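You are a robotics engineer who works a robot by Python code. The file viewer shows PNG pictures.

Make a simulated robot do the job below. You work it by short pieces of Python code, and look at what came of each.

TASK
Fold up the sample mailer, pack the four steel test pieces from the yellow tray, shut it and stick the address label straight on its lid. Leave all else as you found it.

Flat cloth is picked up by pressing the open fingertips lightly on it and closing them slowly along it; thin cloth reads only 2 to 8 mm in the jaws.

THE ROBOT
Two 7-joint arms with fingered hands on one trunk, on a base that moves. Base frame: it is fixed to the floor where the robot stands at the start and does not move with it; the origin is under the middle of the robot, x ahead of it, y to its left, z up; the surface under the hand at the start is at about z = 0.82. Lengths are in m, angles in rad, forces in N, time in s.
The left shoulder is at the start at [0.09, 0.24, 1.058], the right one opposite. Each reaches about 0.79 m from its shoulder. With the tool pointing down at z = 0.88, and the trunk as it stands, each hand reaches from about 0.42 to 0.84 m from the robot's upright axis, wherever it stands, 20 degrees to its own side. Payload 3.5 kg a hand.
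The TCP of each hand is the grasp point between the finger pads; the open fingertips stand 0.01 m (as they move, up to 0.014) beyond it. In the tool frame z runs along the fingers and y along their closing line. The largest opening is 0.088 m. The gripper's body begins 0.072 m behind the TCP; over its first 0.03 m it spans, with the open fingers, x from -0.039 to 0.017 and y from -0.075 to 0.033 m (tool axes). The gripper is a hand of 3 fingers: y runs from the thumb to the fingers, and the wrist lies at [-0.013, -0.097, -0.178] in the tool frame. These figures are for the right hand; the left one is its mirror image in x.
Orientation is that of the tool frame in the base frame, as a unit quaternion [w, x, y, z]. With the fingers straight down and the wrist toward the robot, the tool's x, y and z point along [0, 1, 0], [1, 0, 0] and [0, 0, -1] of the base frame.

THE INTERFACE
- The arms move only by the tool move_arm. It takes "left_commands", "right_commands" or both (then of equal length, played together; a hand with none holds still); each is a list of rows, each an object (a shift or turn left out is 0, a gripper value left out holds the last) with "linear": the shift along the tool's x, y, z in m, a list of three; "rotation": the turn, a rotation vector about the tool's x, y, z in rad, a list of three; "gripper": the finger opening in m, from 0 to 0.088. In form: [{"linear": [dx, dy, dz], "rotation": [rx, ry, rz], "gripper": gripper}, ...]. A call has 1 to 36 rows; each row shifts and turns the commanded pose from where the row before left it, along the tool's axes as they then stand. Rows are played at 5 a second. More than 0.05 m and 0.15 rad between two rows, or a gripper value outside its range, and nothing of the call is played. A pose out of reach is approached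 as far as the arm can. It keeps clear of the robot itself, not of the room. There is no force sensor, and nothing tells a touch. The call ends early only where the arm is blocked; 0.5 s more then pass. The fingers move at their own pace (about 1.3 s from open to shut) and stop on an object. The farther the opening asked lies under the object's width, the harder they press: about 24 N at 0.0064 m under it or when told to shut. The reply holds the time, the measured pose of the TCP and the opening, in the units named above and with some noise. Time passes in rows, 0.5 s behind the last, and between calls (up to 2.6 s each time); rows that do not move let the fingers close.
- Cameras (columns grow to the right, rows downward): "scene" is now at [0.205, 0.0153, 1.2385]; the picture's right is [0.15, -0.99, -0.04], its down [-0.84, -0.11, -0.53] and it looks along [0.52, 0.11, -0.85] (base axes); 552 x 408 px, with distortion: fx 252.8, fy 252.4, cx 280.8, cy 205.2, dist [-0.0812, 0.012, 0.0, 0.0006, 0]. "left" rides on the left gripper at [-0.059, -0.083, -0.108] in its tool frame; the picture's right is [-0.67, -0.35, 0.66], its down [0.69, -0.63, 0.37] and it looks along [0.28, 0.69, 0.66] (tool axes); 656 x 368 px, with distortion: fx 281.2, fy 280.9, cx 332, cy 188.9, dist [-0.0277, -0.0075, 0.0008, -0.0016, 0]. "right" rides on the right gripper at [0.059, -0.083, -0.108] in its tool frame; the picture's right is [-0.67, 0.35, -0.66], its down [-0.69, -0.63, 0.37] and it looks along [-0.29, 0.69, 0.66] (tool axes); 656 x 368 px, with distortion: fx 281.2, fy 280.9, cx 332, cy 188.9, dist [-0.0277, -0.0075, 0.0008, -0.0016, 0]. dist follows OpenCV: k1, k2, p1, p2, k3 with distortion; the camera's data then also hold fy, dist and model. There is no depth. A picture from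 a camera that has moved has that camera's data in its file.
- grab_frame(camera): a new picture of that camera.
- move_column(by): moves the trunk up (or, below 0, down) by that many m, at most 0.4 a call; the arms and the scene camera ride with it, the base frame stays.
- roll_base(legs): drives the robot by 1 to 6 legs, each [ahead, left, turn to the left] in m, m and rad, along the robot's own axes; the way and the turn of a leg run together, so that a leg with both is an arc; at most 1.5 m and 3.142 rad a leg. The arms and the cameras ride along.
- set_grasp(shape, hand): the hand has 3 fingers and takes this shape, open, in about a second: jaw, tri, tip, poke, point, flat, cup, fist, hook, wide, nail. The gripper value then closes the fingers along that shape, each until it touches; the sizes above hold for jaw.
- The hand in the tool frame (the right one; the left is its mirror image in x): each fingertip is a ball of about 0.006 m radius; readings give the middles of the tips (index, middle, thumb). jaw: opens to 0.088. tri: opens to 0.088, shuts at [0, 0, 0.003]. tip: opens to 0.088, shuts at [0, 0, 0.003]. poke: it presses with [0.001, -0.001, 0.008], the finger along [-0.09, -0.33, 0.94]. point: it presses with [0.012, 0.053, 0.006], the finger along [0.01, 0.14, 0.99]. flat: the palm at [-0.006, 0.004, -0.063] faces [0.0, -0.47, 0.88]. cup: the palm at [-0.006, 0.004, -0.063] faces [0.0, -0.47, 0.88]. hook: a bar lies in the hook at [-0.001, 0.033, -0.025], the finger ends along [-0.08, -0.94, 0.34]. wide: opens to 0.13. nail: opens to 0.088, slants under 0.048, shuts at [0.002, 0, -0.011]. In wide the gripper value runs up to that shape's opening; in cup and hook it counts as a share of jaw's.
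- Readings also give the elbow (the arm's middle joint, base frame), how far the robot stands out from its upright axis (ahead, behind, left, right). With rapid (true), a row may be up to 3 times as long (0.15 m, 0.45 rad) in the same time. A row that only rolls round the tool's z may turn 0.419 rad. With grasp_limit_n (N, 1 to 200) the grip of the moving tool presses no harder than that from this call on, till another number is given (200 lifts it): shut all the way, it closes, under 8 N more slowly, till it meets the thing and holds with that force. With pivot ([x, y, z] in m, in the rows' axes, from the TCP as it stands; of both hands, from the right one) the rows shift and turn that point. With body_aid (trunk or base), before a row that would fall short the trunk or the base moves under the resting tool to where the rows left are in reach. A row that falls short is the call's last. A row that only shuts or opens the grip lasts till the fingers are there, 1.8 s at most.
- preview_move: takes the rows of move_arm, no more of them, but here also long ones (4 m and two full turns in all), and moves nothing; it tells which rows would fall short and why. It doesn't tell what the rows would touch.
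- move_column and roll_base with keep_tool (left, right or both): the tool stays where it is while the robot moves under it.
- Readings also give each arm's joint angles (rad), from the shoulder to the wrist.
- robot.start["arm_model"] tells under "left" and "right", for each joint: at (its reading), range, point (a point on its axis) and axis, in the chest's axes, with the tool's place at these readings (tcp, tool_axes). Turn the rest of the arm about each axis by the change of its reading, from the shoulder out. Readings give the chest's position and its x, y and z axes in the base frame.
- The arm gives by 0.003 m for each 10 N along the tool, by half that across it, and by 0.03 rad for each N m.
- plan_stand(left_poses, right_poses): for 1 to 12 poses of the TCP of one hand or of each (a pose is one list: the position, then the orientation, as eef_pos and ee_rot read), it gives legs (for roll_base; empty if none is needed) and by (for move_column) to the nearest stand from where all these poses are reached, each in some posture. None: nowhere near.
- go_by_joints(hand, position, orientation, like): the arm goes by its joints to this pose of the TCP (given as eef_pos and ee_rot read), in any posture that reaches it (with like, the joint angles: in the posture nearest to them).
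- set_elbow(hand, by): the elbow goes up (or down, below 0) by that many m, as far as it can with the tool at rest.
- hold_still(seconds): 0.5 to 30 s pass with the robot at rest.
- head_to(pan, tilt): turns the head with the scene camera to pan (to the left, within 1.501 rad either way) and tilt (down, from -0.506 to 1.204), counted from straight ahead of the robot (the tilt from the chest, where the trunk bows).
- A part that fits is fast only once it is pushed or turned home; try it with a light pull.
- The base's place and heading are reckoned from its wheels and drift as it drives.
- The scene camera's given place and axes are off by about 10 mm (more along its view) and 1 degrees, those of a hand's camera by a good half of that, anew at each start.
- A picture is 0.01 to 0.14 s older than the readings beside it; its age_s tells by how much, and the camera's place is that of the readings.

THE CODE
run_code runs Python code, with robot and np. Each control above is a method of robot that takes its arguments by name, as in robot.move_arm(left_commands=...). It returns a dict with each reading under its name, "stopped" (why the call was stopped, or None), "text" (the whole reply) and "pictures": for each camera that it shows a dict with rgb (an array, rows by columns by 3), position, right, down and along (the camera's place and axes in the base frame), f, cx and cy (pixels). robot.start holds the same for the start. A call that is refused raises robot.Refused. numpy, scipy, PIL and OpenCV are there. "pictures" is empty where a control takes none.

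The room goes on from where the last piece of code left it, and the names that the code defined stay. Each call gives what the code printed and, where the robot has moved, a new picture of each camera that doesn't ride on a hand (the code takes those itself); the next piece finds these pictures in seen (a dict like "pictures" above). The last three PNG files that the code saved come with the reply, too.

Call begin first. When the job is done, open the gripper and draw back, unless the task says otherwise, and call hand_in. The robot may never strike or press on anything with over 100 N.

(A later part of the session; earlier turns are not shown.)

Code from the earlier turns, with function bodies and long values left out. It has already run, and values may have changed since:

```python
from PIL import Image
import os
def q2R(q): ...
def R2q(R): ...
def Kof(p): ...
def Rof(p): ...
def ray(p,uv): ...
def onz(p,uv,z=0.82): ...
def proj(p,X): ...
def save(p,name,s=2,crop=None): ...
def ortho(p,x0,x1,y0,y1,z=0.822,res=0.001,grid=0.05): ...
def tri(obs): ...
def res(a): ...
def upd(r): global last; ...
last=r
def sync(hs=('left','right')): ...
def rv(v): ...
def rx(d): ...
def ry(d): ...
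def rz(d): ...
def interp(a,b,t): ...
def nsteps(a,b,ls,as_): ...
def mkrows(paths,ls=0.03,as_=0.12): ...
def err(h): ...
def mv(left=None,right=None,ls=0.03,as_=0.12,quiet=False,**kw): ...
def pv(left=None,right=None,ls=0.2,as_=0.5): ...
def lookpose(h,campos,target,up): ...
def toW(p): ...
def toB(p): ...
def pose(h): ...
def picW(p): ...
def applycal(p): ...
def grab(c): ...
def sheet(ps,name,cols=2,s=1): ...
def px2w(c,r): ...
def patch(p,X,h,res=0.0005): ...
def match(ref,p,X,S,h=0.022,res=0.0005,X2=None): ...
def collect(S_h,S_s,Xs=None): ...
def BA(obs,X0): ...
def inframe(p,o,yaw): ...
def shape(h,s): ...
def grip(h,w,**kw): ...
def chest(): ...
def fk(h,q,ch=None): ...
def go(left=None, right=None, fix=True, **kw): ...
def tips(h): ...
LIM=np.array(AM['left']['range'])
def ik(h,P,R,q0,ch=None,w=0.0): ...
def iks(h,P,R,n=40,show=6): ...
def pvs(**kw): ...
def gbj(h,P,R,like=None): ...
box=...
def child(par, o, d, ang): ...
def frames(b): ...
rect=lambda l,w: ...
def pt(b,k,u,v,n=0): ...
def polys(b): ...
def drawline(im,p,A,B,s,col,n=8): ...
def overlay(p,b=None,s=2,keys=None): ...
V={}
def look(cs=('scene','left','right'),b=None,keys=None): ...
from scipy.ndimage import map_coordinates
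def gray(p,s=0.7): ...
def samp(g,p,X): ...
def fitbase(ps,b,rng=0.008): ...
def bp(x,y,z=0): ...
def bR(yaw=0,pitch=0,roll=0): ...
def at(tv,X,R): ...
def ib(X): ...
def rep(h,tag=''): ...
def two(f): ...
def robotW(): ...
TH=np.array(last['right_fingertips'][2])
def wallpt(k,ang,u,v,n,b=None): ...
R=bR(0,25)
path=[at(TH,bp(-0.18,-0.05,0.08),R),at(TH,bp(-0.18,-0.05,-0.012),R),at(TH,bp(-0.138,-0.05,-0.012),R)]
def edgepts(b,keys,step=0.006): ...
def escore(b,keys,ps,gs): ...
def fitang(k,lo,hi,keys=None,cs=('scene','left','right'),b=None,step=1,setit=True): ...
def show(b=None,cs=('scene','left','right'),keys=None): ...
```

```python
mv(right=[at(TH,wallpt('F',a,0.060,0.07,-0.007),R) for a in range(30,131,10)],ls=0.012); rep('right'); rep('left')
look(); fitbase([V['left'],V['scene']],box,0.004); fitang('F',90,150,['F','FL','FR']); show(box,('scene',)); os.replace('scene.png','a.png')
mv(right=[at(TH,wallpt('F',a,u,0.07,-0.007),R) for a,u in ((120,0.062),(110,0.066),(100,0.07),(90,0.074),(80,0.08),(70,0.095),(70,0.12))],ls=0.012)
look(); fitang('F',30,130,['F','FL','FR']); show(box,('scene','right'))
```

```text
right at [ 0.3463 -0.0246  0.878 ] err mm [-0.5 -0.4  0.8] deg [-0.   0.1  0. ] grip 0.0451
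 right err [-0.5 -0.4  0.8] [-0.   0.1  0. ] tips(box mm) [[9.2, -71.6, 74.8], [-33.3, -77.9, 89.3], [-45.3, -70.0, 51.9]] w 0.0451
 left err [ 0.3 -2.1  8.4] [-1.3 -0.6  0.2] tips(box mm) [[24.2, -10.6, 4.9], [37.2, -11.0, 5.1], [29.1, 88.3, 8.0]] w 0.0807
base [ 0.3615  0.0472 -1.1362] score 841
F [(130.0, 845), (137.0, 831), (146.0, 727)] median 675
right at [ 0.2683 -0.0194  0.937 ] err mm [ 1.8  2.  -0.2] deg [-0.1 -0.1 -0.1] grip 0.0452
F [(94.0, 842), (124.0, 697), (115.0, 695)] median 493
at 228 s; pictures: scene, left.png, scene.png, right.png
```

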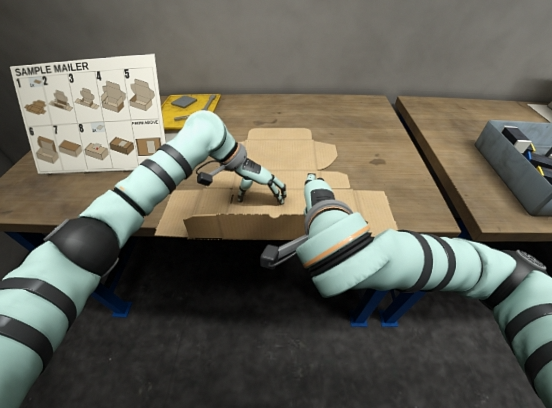

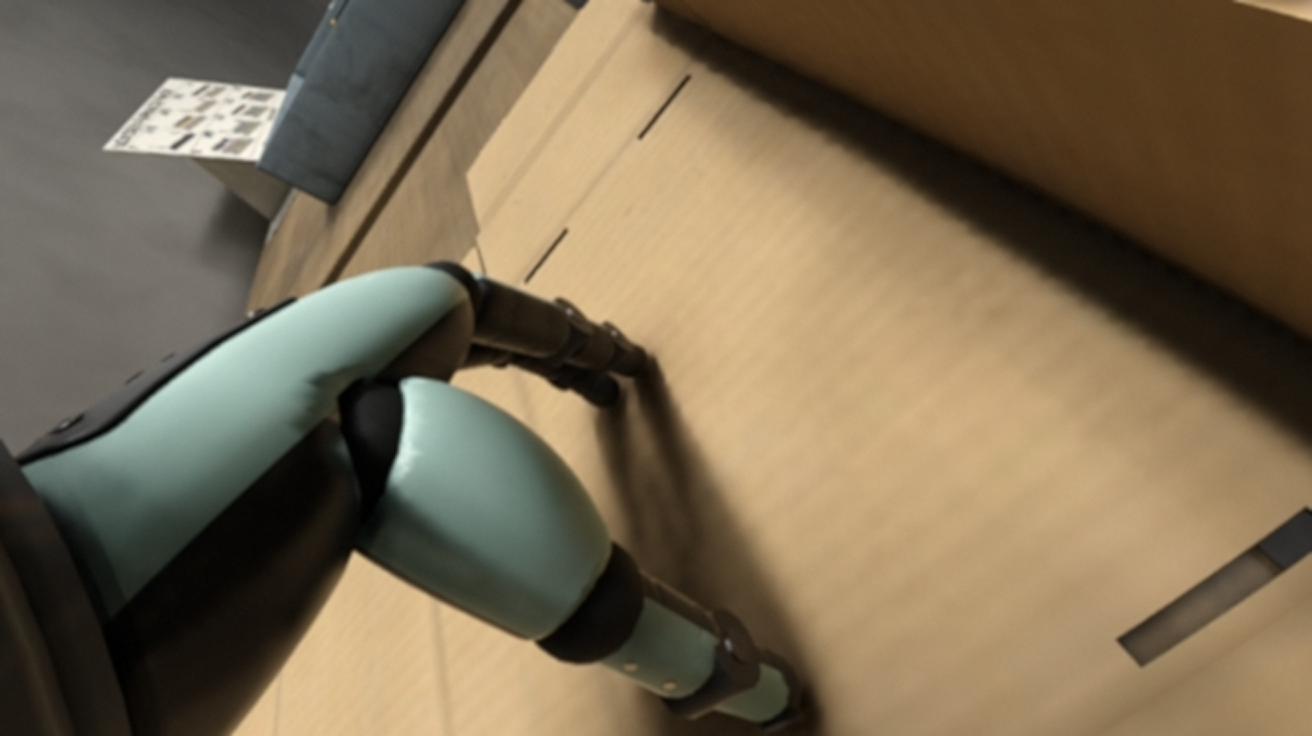

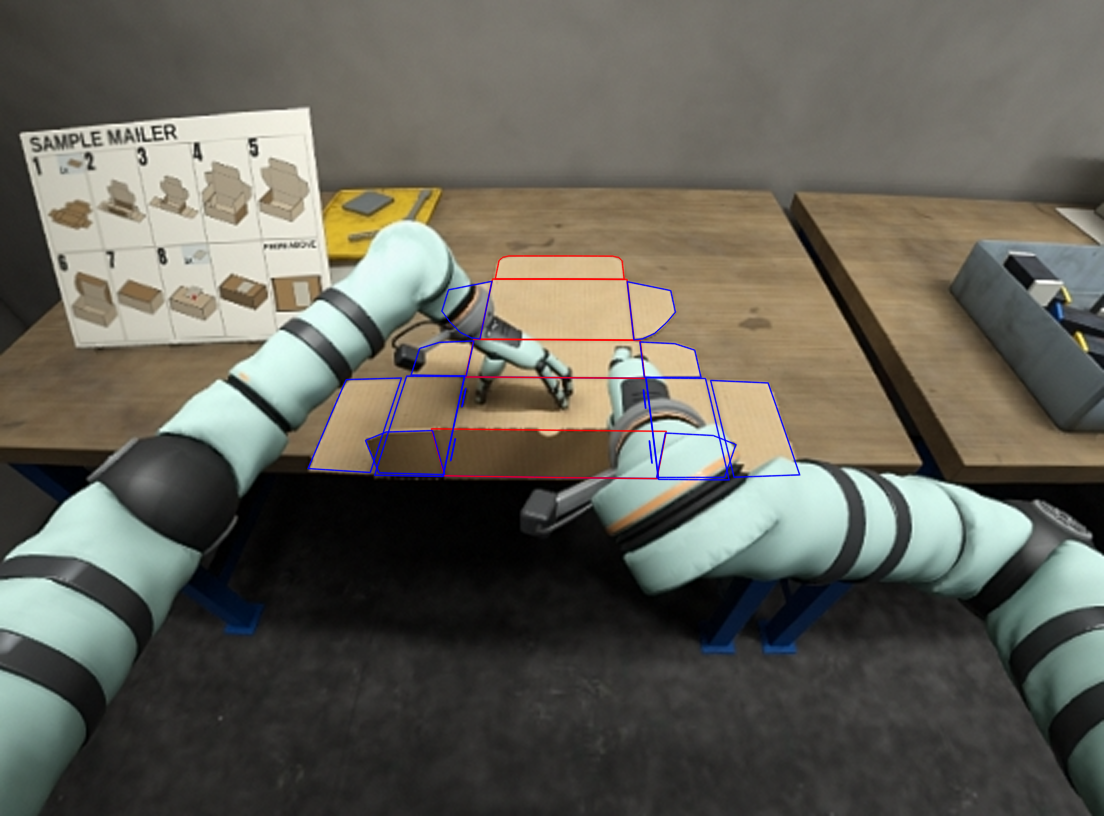

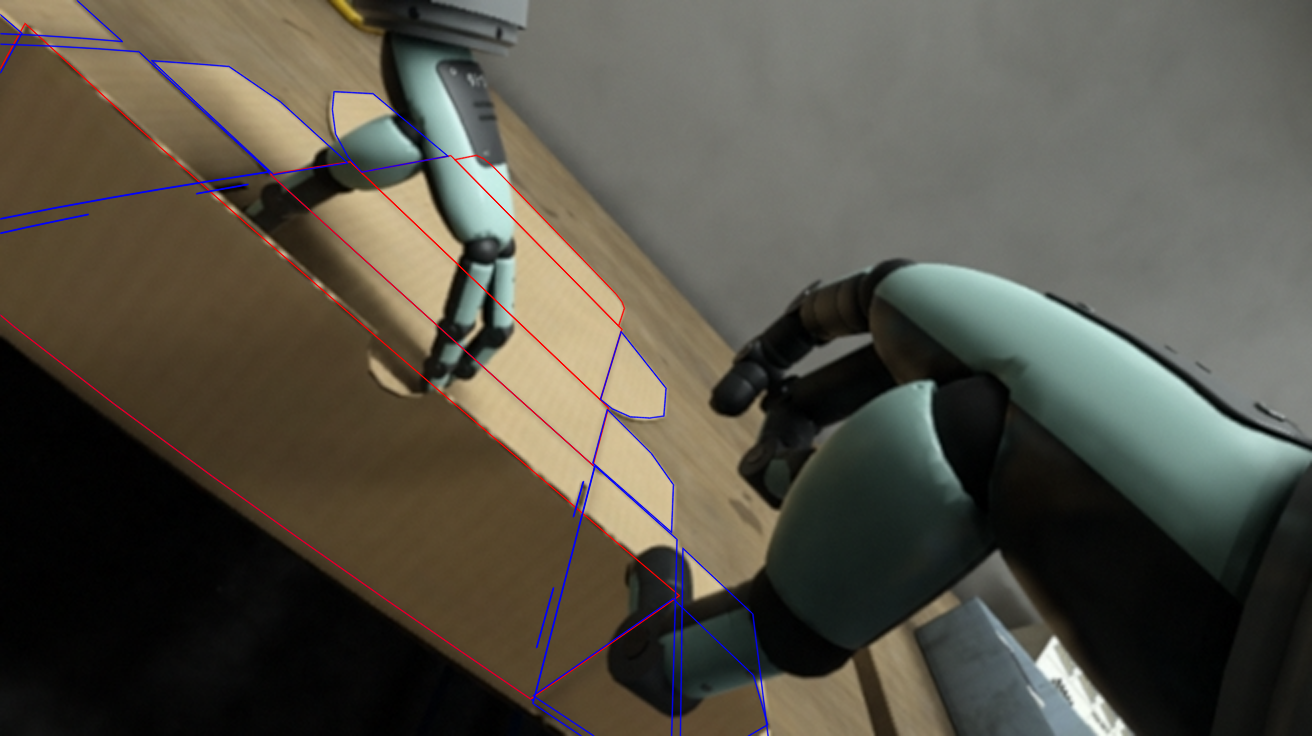

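```python
mv(left=(bp(0.03,0.04,0.12),None),quiet=True)
go(left=(bp(-0.02,0.17,0.17),bR(-40)),right=(bp(-0.03,-0.2,0.17),bR(30)))
shape('right','flat'); shape('left','poke'); upd(robot.hold_still(seconds=1)); print(last['left_fingertips'],last['right_fingertips'])
look(); fitbase([V['left'],V['right'],V['scene']],box,0.004); fitang('F',70,120,['F','FL','FR']); show(box)
FI=np.array(last['right_fingertips'][0]); PK=np.array([-0.001,0.001,0.002])
def chest_at(x,y,hd):
    o,h0=robotW(); cp,cR=chest(); R=rz(hd-h0); return (np.array([x,y,0])+R@(cp-o),R@cR)
def chk(h,P,R,ch=None,q0=None):
    q,e,pts=ik(h,np.array(P),R,q0 if q0 is not None else last[h+'_joint angles'],ch)
    return 'e%.3f m%.2f q4 %.2f elbow %s'%(e,np.minimum(q-LIM[:,0],LIM[:,1]-q).min(),q[3],np.round(pts[3],2))
for st in [(-0.14,0.04,0),(-0.10,0.04,0),(-0.06,0.04,0),(-0.12,-0.02,12)]:
    ch=chest_at(*st); print(st)
    print(' ins',chk('right',*at(FI,bp(0.23,-0.09,0.008),bR(80,12)),ch))
    print(' up ',chk('right',*at(FI,bp(0.07,-0.09,0.15),bR(90,12)),ch))
    print(' B  ',chk('right',*at(FI,bp(0.12,-0.09,0.045),bR(110,5)),ch))
    print(' tilt',chk('left',*at(PK,bp(-0.066,0.235,0),bR(-60)),ch))
    print(' hold',chk('left',bp(0,0.03,0),bR(-90),ch))
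```

```text
left at [0.3449 0.2182 0.9946] err mm [0.1 0.7 0.1] deg [-0.3 -0.1  0.2] grip 0.0807
right at [ 0.3275 -0.1519  0.9915] err mm [ 0.   0.3 -3. ] deg [-0.3  0.1 -0.1] grip 0.0452
[[-0.003, -0.0037, 0.0014], [0.0076, -0.0038, -0.0401], [-0.007, -0.0036, -0.032]] [[0.01, 0.0815, -0.0201], [-0.0091, 0.0875, -0.0131], [0.0332, 0.0479, -0.0391]]
base [ 0.3604  0.0471 -0.7238] score 4266
F [(97.0, 1381), (81.0, 809), (70.0, 573)] median 603
(-0.14, 0.04, 0)
 ins e0.044 m0.03 q4 0.06 elbow [ 0.24 -0.23  0.98]
 up  e0.000 m0.53 q4 1.34 elbow [ 0.2  -0.35  0.98]
 B   e0.034 m0.06 q4 0.10 elbow [ 0.25 -0.2   1.01]
 tilt e0.000 m0.40 q4 2.12 elbow [0.04 0.56 1.01]
 hold e0.000 m0.85 q4 1.66 elbow [0.2  0.4  0.95]
(-0.1, 0.04, 0)
 ins e0.004 m0.22 q4 0.25 elbow [ 0.29 -0.22  1.03]
 up  e0.000 m0.53 q4 1.56 elbow [ 0.22 -0.37  0.97]
 B   e0.000 m0.55 q4 0.70 elbow [ 0.28 -0.26  1.  ]
 tilt e0.000 m0.26 q4 2.26 elbow [0.05 0.57 1.03]
 hold e0.000 m0.67 q4 1.84 elbow [0.23 0.41 0.95]
(-0.06, 0.04, 0)
 ins e0.000 m0.84 q4 0.87 elbow [ 0.29 -0.29  0.94]
 up  e0.000 m0.53 q4 1.76 elbow [ 0.23 -0.4   0.97]
 B   e0.000 m0.50 q4 1.08 elbow [ 0.29 -0.31  0.97]
 tilt e0.000 m0.13 q4 2.38 elbow [0.07 0.58 1.07]
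 hold e0.000 m0.51 q4 2.01 elbow [0.25 0.43 0.94]
(-0.12, -0.02, 12)
 ins e0.000 m0.73 q4 0.77 elbow [ 0.29 -0.3   0.95]
 up  e0.000 m0.60 q4 1.71 elbow [ 0.24 -0.41  0.97]
 B   e0.000 m0.55 q4 0.98 elbow [ 0.3  -0.31  0.98]
 tilt e0.000 m0.58 q4 1.94 elbow [0.   0.5  0.98]
 hold e0.000 m0.87 q4 1.55 elbow [0.16 0.36 0.95]
at 239 s; pictures: scene, scene.png, left.png, right.png
```

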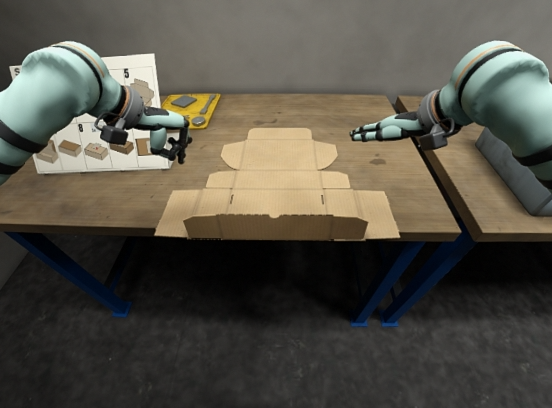

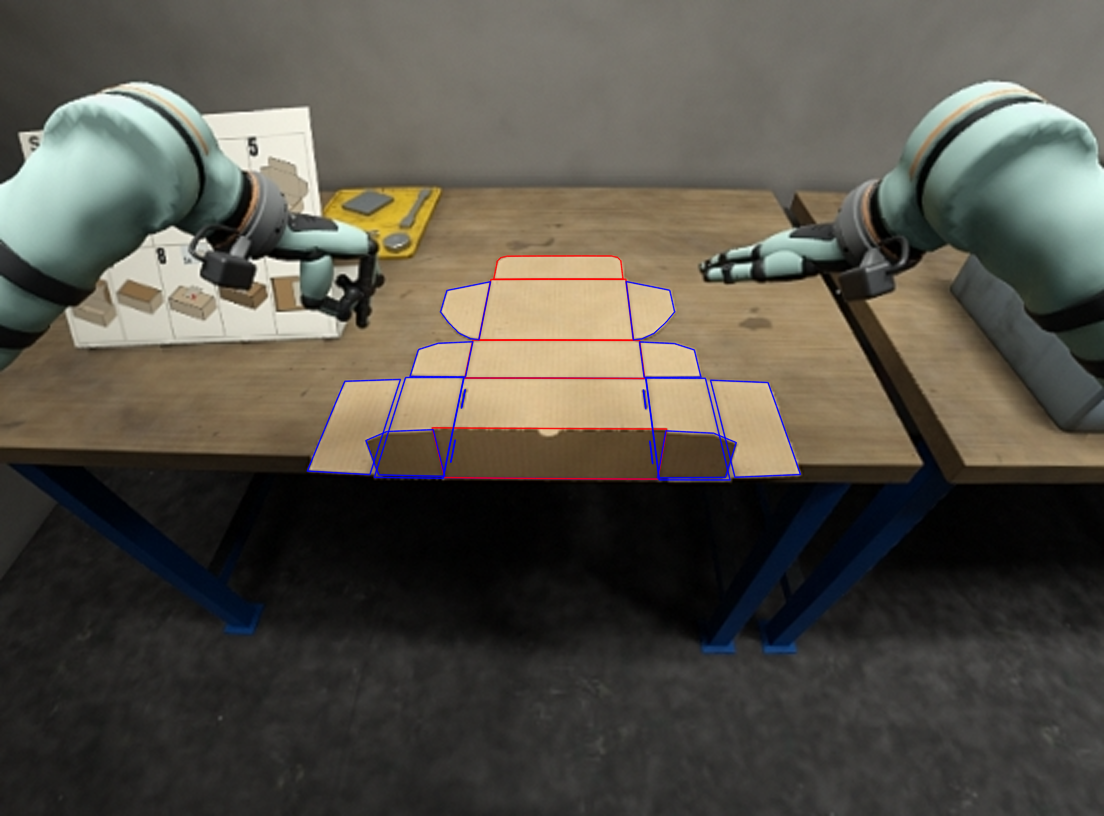

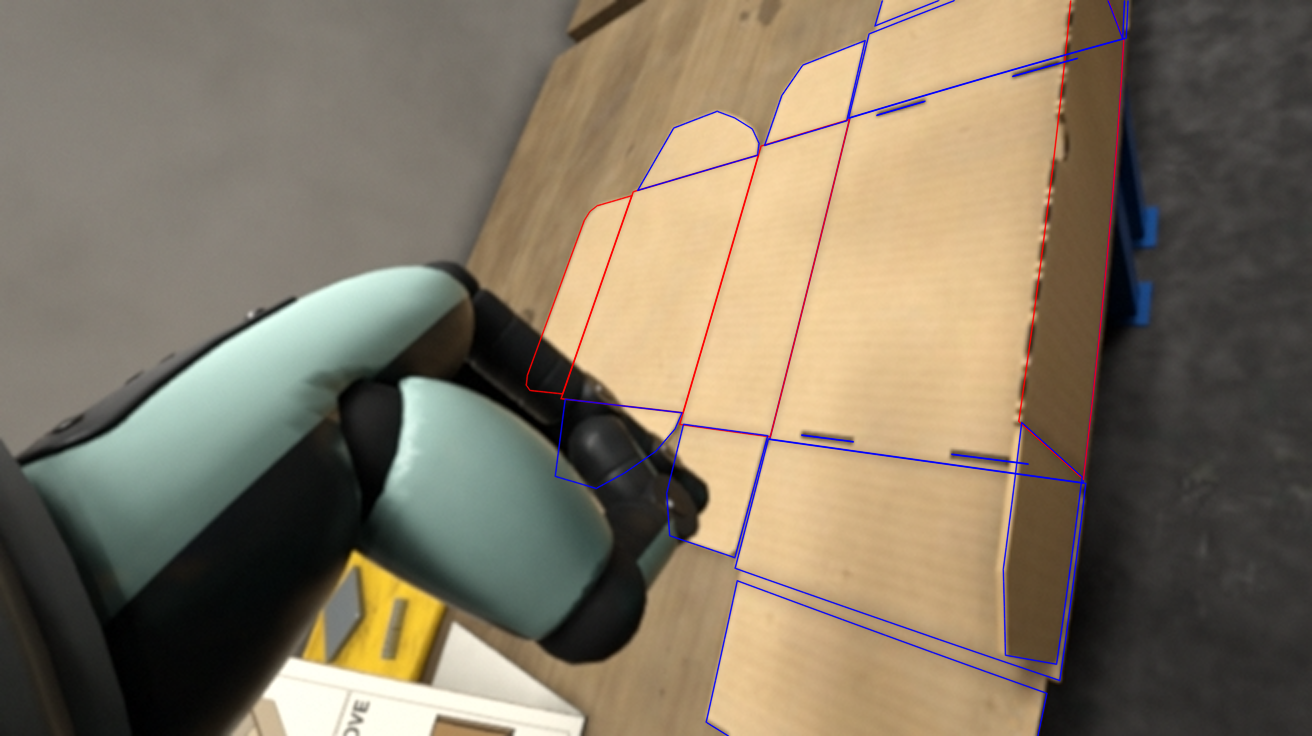

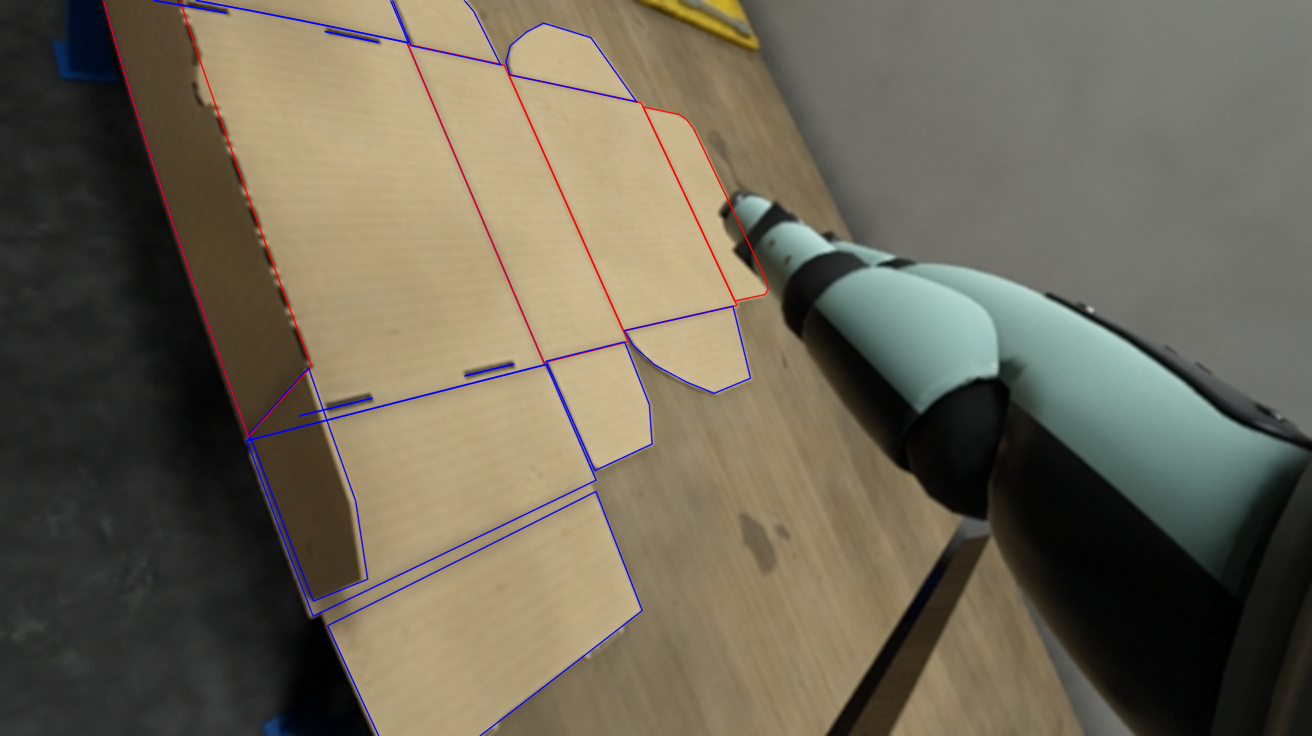

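```python
def drive_to(x,y,hd):
    o,h0=robotW(); d=rz(-h0)@(np.array([x,y,0])-o); legs=[[float(d[0]),float(d[1]),0.0]]
    if abs(hd-h0)>0.5: legs.append([0,0,float(np.radians(hd-h0))])
    upd(robot.roll_base(legs=legs)); sync(); print(robotW())
drive_to(-0.12,-0.02,12)
upd(robot.head_to(pan=-0.15,tilt=0.7))
go(left=(bp(-0.05,0.20,0.16),bR(-50)),right=(bp(0.08,-0.22,0.14),bR(60)))
look(); fitbase([V['left'],V['right'],V['scene']],box,0.008)
pl=[at(PK,bp(-0.066,0.235,0.08),bR(-60)),at(PK,bp(-0.066,0.235,0.016),bR(-60))]
pr=[at(FI,bp(0.235,-0.195,0.07),bR(85,12)),at(FI,bp(0.235,-0.195,0.018),bR(85,12))]
print(pvs(left=pl,right=pr)); go(left=pl,right=pr); rep('left'); rep('right'); print(toW(last['right_elbow']))
look(b=box)
```

```text
(array([-0.1172, -0.0222,  0.    ]), np.float64(11.860226359208042))
left at [0.3118 0.2483 0.9838] err mm [-1.2  0.6 -0.7] deg [0.1 0.  0.1] grip 0.0
right at [ 0.4366 -0.1733  0.9654] err mm [-1.   0.6  0.9] deg [-0.1 -0.1  0.1] grip 0.0808
base [ 0.3619  0.044  -1.4218] score 3026
right hand would fall short: row 2 (row 2: the arm is stretched; short by 0.009 m and 0.0 rad; the last pose is in reach with the trunk moved by -0.1 m; with body_aid the robot looks for a place from which the rows are in reach)
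left at [0.3039 0.2801 0.8411] err mm [ 1.7 -1.8 -1.4] deg [-0.2  0.1 -0.1] grip 0.0
right at [ 0.5925 -0.2317  0.8058] err mm [-1.   1.2 -0.1] deg [0.1 0.1 0.1] grip 0.0808
 left err [ 1.7 -1.8 -1.4] [-0.2  0.1 -0.1] tips(box mm) [[-68.3, 236.4, 15.2], [-59.1, 241.9, 56.7], [-69.5, 235.9, 49.2]] w 0.0
 right err [-1.   1.2 -0.1] [0.1 0.1 0.1] tips(box mm) [[234.0, -193.9, 18.0], [253.6, -188.2, 12.4], [207.7, -228.6, 29.6]] w 0.0808
[ 0.3122 -0.3012  1.0207]
at 248 s; pictures: scene, scene.png, left.png, right.png
```

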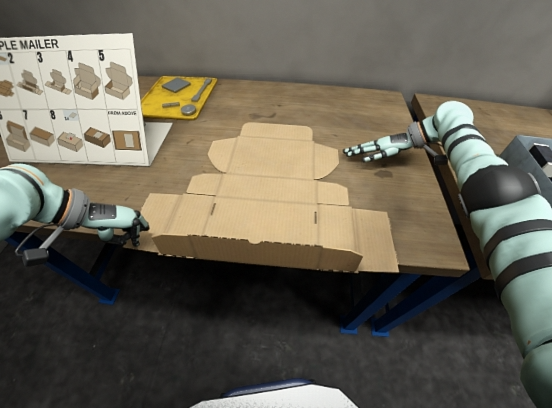

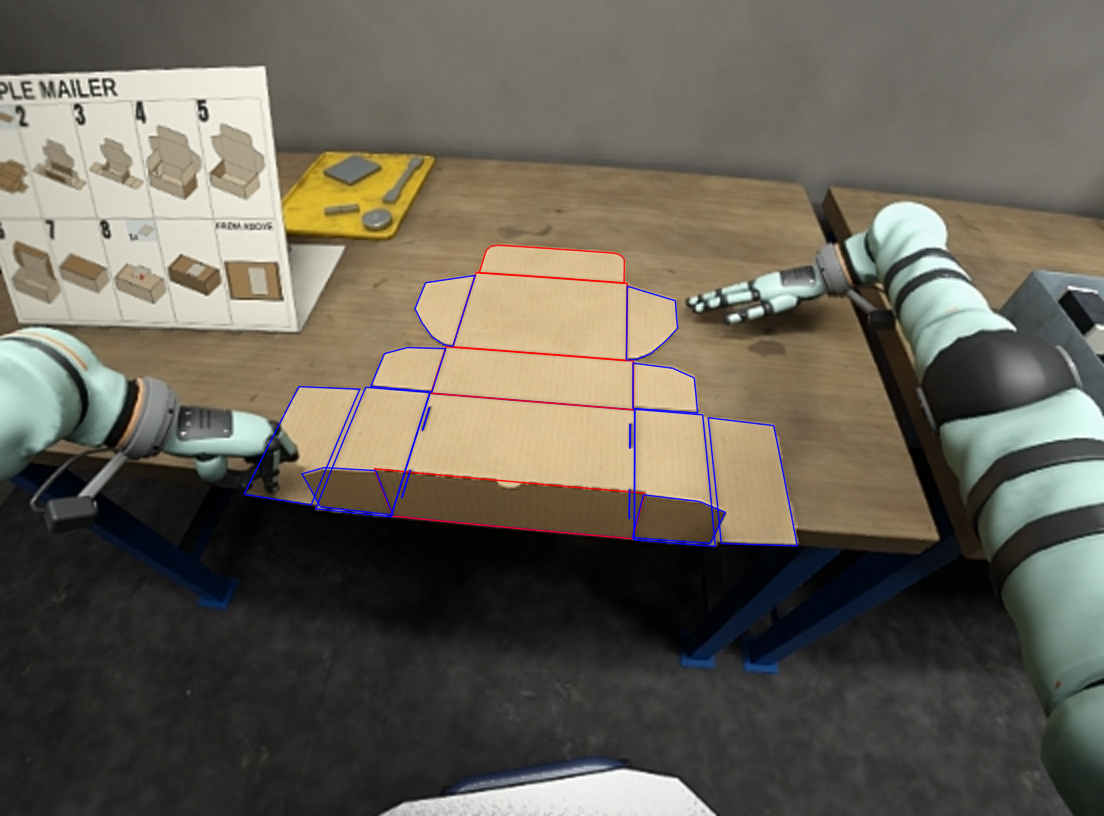

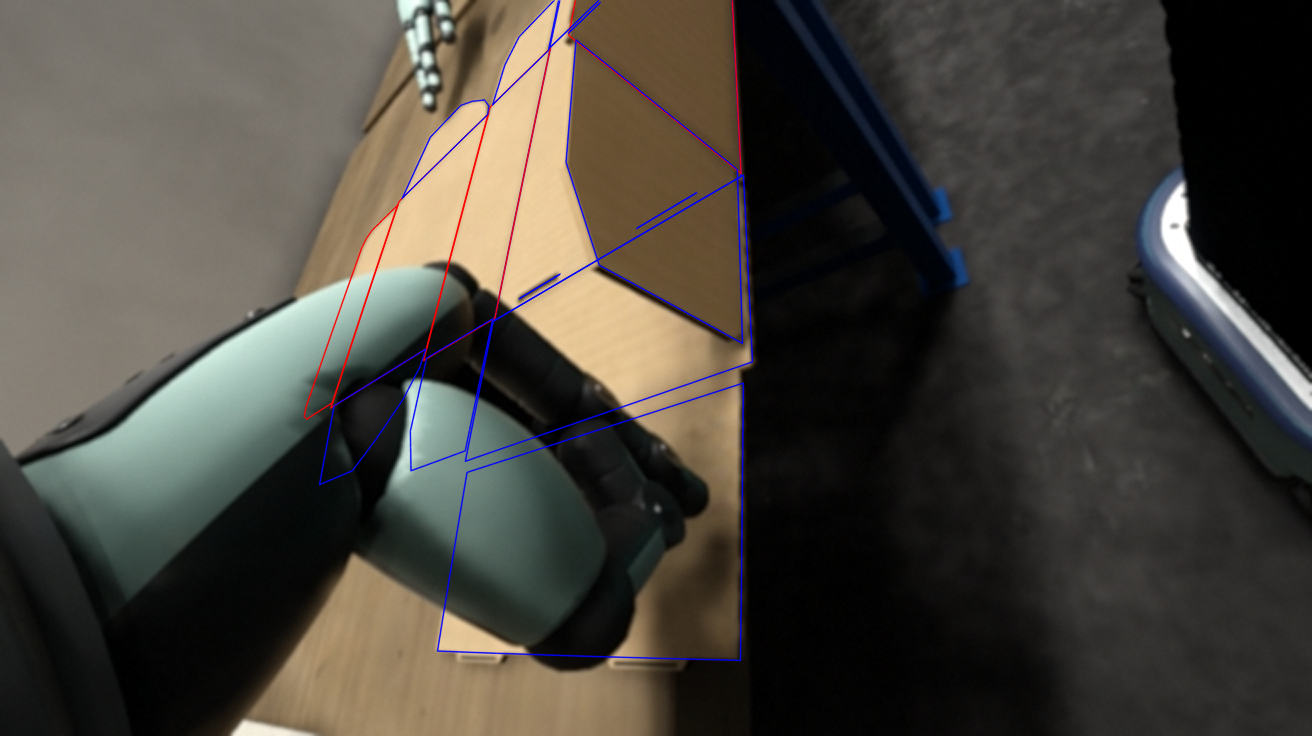

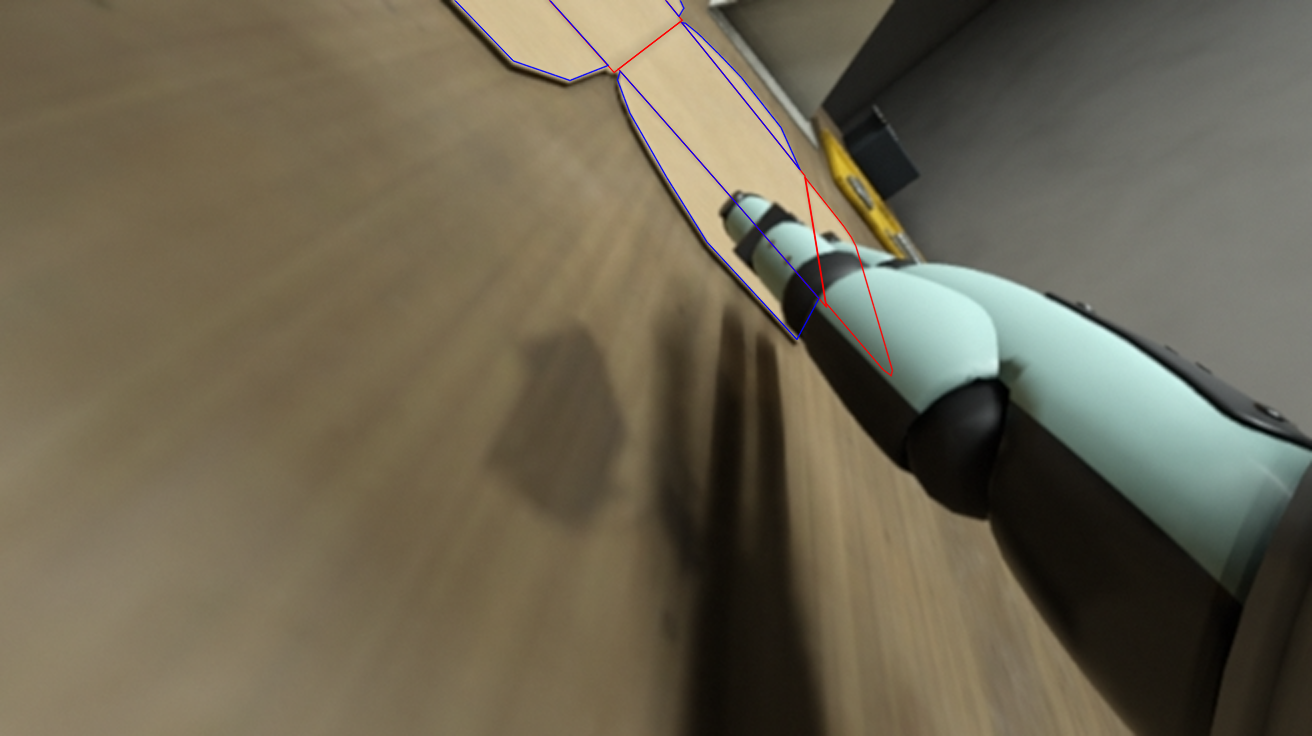

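```python
print('edge',ib(onz(V['left'],[672/2,700/2],0.823)))
PK=np.array(last['left_fingertips'][0]); ims=[]
for z in (0.006,0.003,0.0,-0.003):
    mv(left=at(PK,bp(-0.066,0.235,z),bR(-60)),quiet=True,ls=0.002); rep('left',z); ims.append(grab('right'))
sheet(ims,'a.png')
look(('scene',),b=box)
```

```text
edge [[-0.0498  0.2844 -0.0015]]
0.006 left err [ 0.8 -0.1 -0.4] [-0.4  0.1 -0.1] tips(box mm) [[-65.2, 234.9, 5.6], [-56.0, 240.6, 47.1], [-66.3, 234.6, 39.6]] w 0.0
0.003 left err [0.4 0.  0.4] [-0.2  0.1 -0.1] tips(box mm) [[-65.6, 235.1, 3.4], [-56.5, 240.6, 44.9], [-66.8, 234.6, 37.4]] w 0.0
0.0 left err [-0.6 -0.3  2.2] [-0.2  0.1 -0.1] tips(box mm) [[-65.6, 235.4, 2.7], [-57.4, 240.2, 43.7], [-67.6, 232.8, 37.3]] w 0.0
-0.003 left err [-1.  -0.7  3. ] [-0.2 -0.  -0.1] tips(box mm) [[-65.2, 232.9, -0.2], [-57.8, 239.9, 41.5], [-68.0, 232.5, 35.1]] w 0.0
at 252 s; pictures: scene, a.png, scene.png
```

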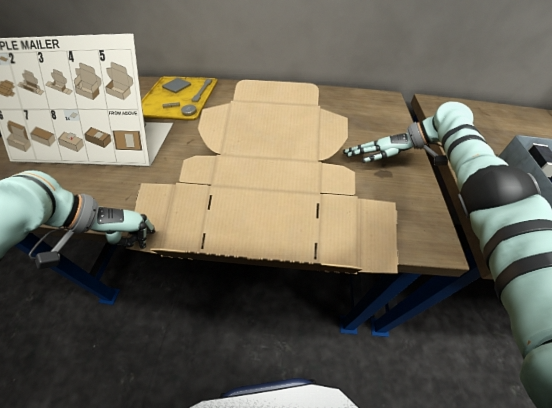

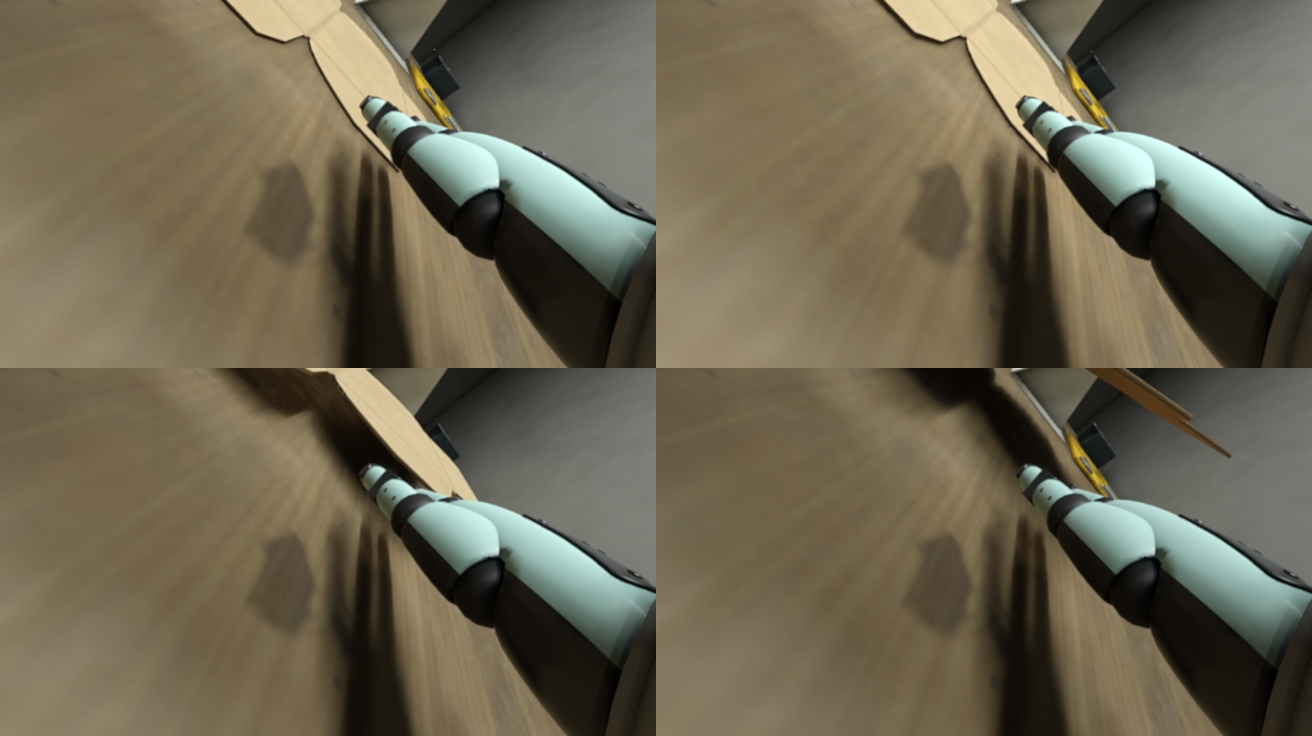

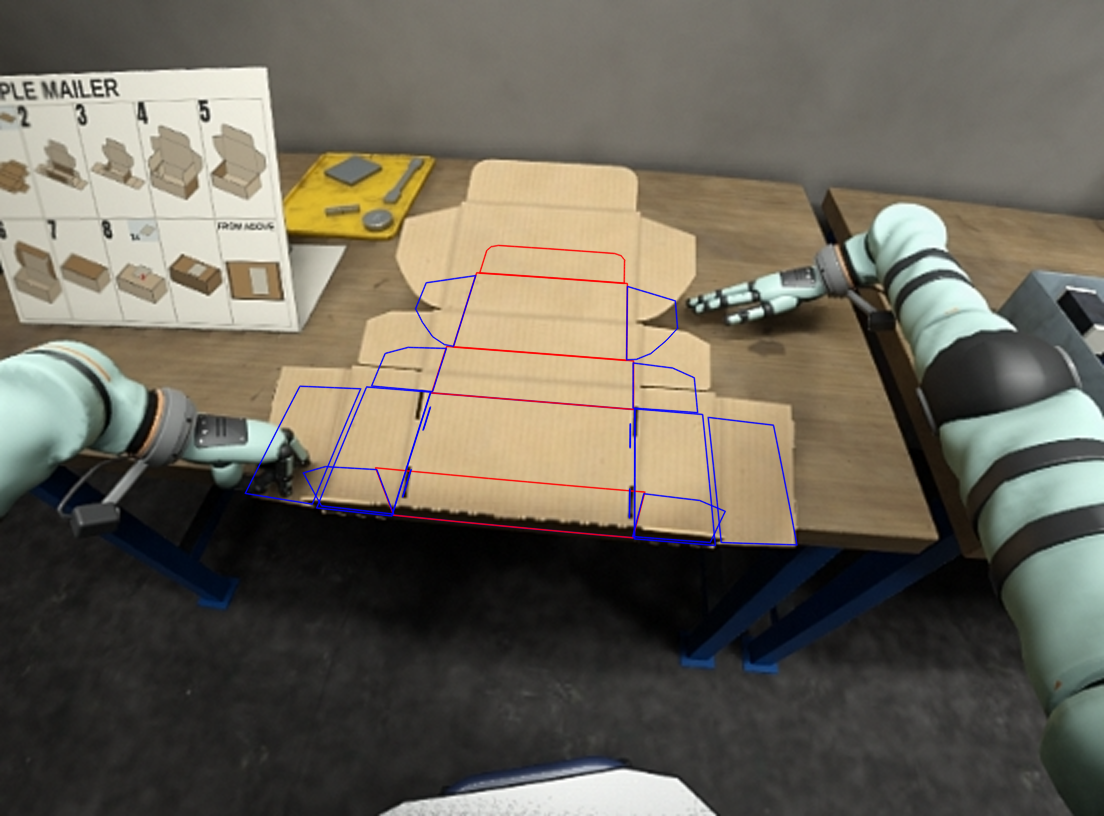

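```python
mv(right=at(FI,bp(0.23,-0.08,0.018),bR(85,12)),ls=0.02); rep('right')
mv(left=at(PK,bp(-0.066,0.235,0.008),bR(-60)),ls=0.0015,quiet=True)
mv(left=[at(PK,bp(-0.066,0.235,0.05),bR(-60)),at(PK,bp(-0.04,0.20,0.15),bR(-70))],quiet=True)
shape('left','jaw')
go(left=(bp(0.0,0.07,0.13),bR(-90)))
look(); fitbase([V['left'],V['scene']],box,0.008); show(box)
```

```text
right at [ 0.5903 -0.1164  0.8058] err mm [-1.   1.5 -0.1] deg [0.1 0.  0.1] grip 0.0808
 right err [-1.   1.5 -0.1] [0.1 0.  0.1] tips(box mm) [[228.8, -78.5, 18.0], [248.5, -72.9, 12.4], [202.6, -113.2, 29.6]] w 0.0808
left at [0.363  0.1128 0.9551] err mm [-0.7 -1.2  0.6] deg [-0.4 -0.1  0.1] grip 0.0874
base [ 0.3615  0.0418 -2.3377] score 2475
at 262 s; pictures: scene, scene.png, left.png, right.png
```

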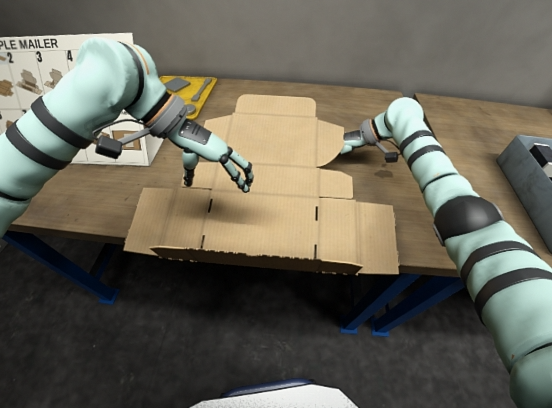

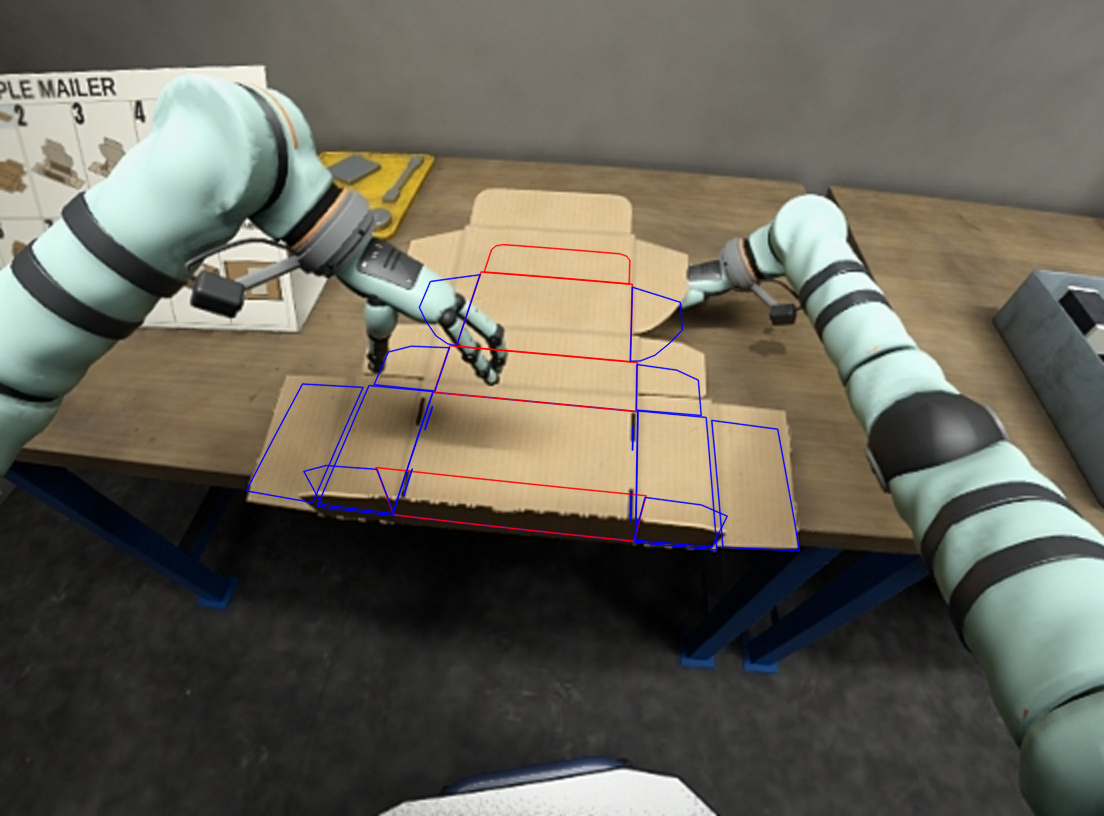

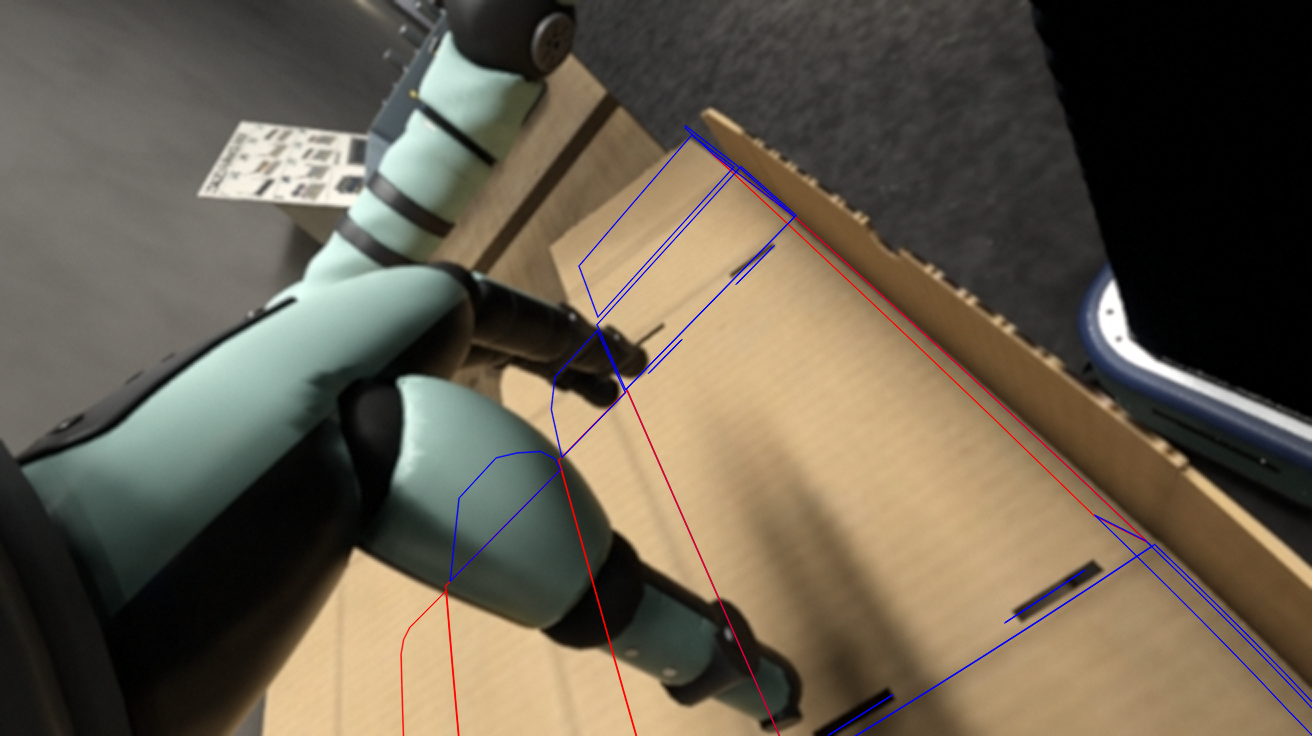

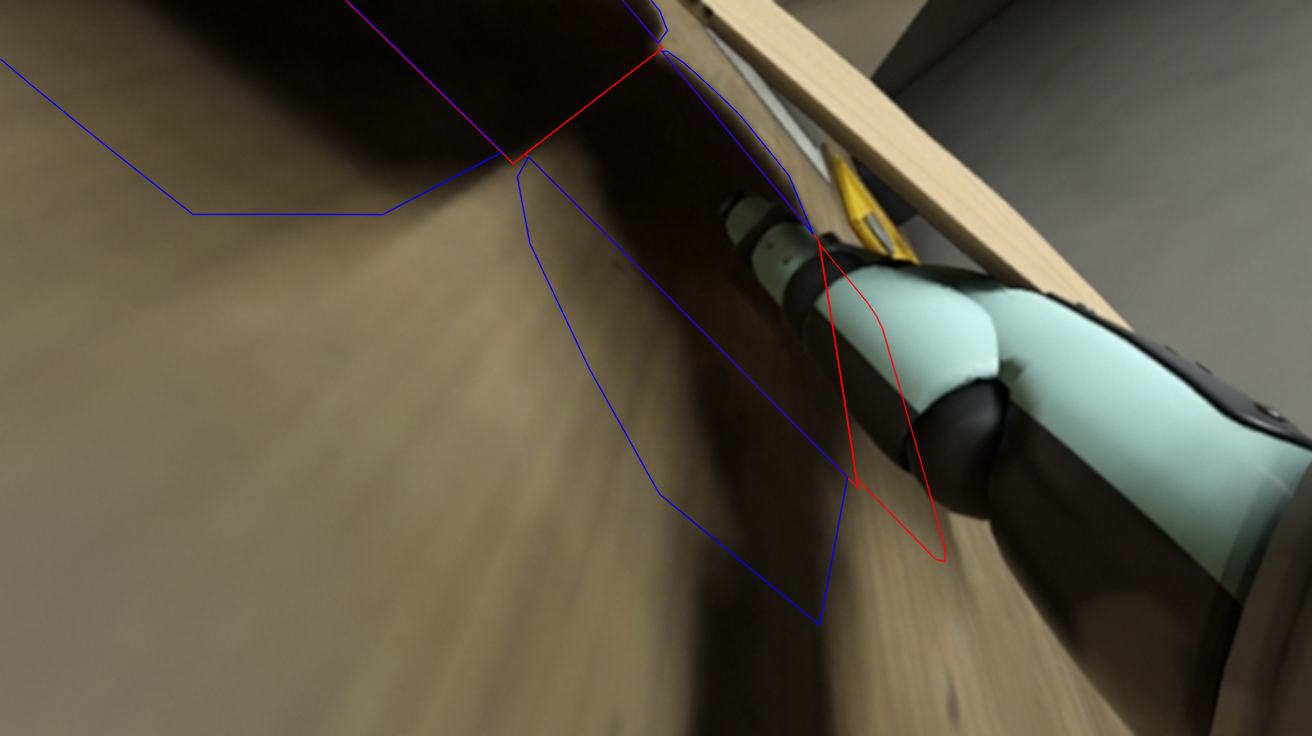

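```python
box.update(x=0.361,y=0.044,yaw=-1.4)
go(left=(bp(0.01,0.04,0.035),bR(-90,-2)))
mv(left=(bp(0.01,0.04,-0.001),None),ls=0.005); rep('left')
look(); fitbase([V['left'],V['scene']],box,0.008)
def arcB(a,r,y,n=-0.0): return wallpt('B',a,r,y,n)
path=[at(FI,arcB(a,0.15,-0.08),bR(85+a/12,12)) for a in range(10,51,5)]
print(pvs(right=path)); mv(right=path,ls=0.01); rep('right'); rep('left')
box['B']=62; look(b=box)
```

```text
left at [0.3727 0.0848 0.8594] err mm [ 0.7  1.  -0.1] deg [ 0.1 -0.1  0. ] grip 0.0874
left at [0.3731 0.082  0.8303] err mm [ 1.1 -1.8  6.8] deg [-1.6 -0.5  0.4] grip 0.087
 left err [ 1.1 -1.8  6.8] [-1.6 -0.5  0.4] tips(box mm) [[6.9, -11.1, 3.8], [21.6, -11.9, 2.5], [11.1, 88.7, 5.2]] w 0.087
base [ 0.36    0.0436 -0.8992] score 2046
every row is in reach
right at [ 0.5397 -0.1155  0.9022] err mm [-0.6 -0.6  0.1] deg [ 0.3 -0.  -0.4] grip 0.0808
 right err [-0.6 -0.6  0.1] [ 0.3 -0.  -0.4] tips(box mm) [[173.8, -80.7, 114.8], [193.0, -73.8, 109.2], [149.8, -117.1, 126.1]] w 0.0808
 left err [ 1.5 -1.7  7.2] [-2.  -0.5  0.5] tips(box mm) [[8.2, -10.7, 4.5], [21.9, -11.3, 3.6], [13.1, 89.0, 5.2]] w 0.0879
at 271 s; pictures: scene, scene.png, left.png, right.png
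```

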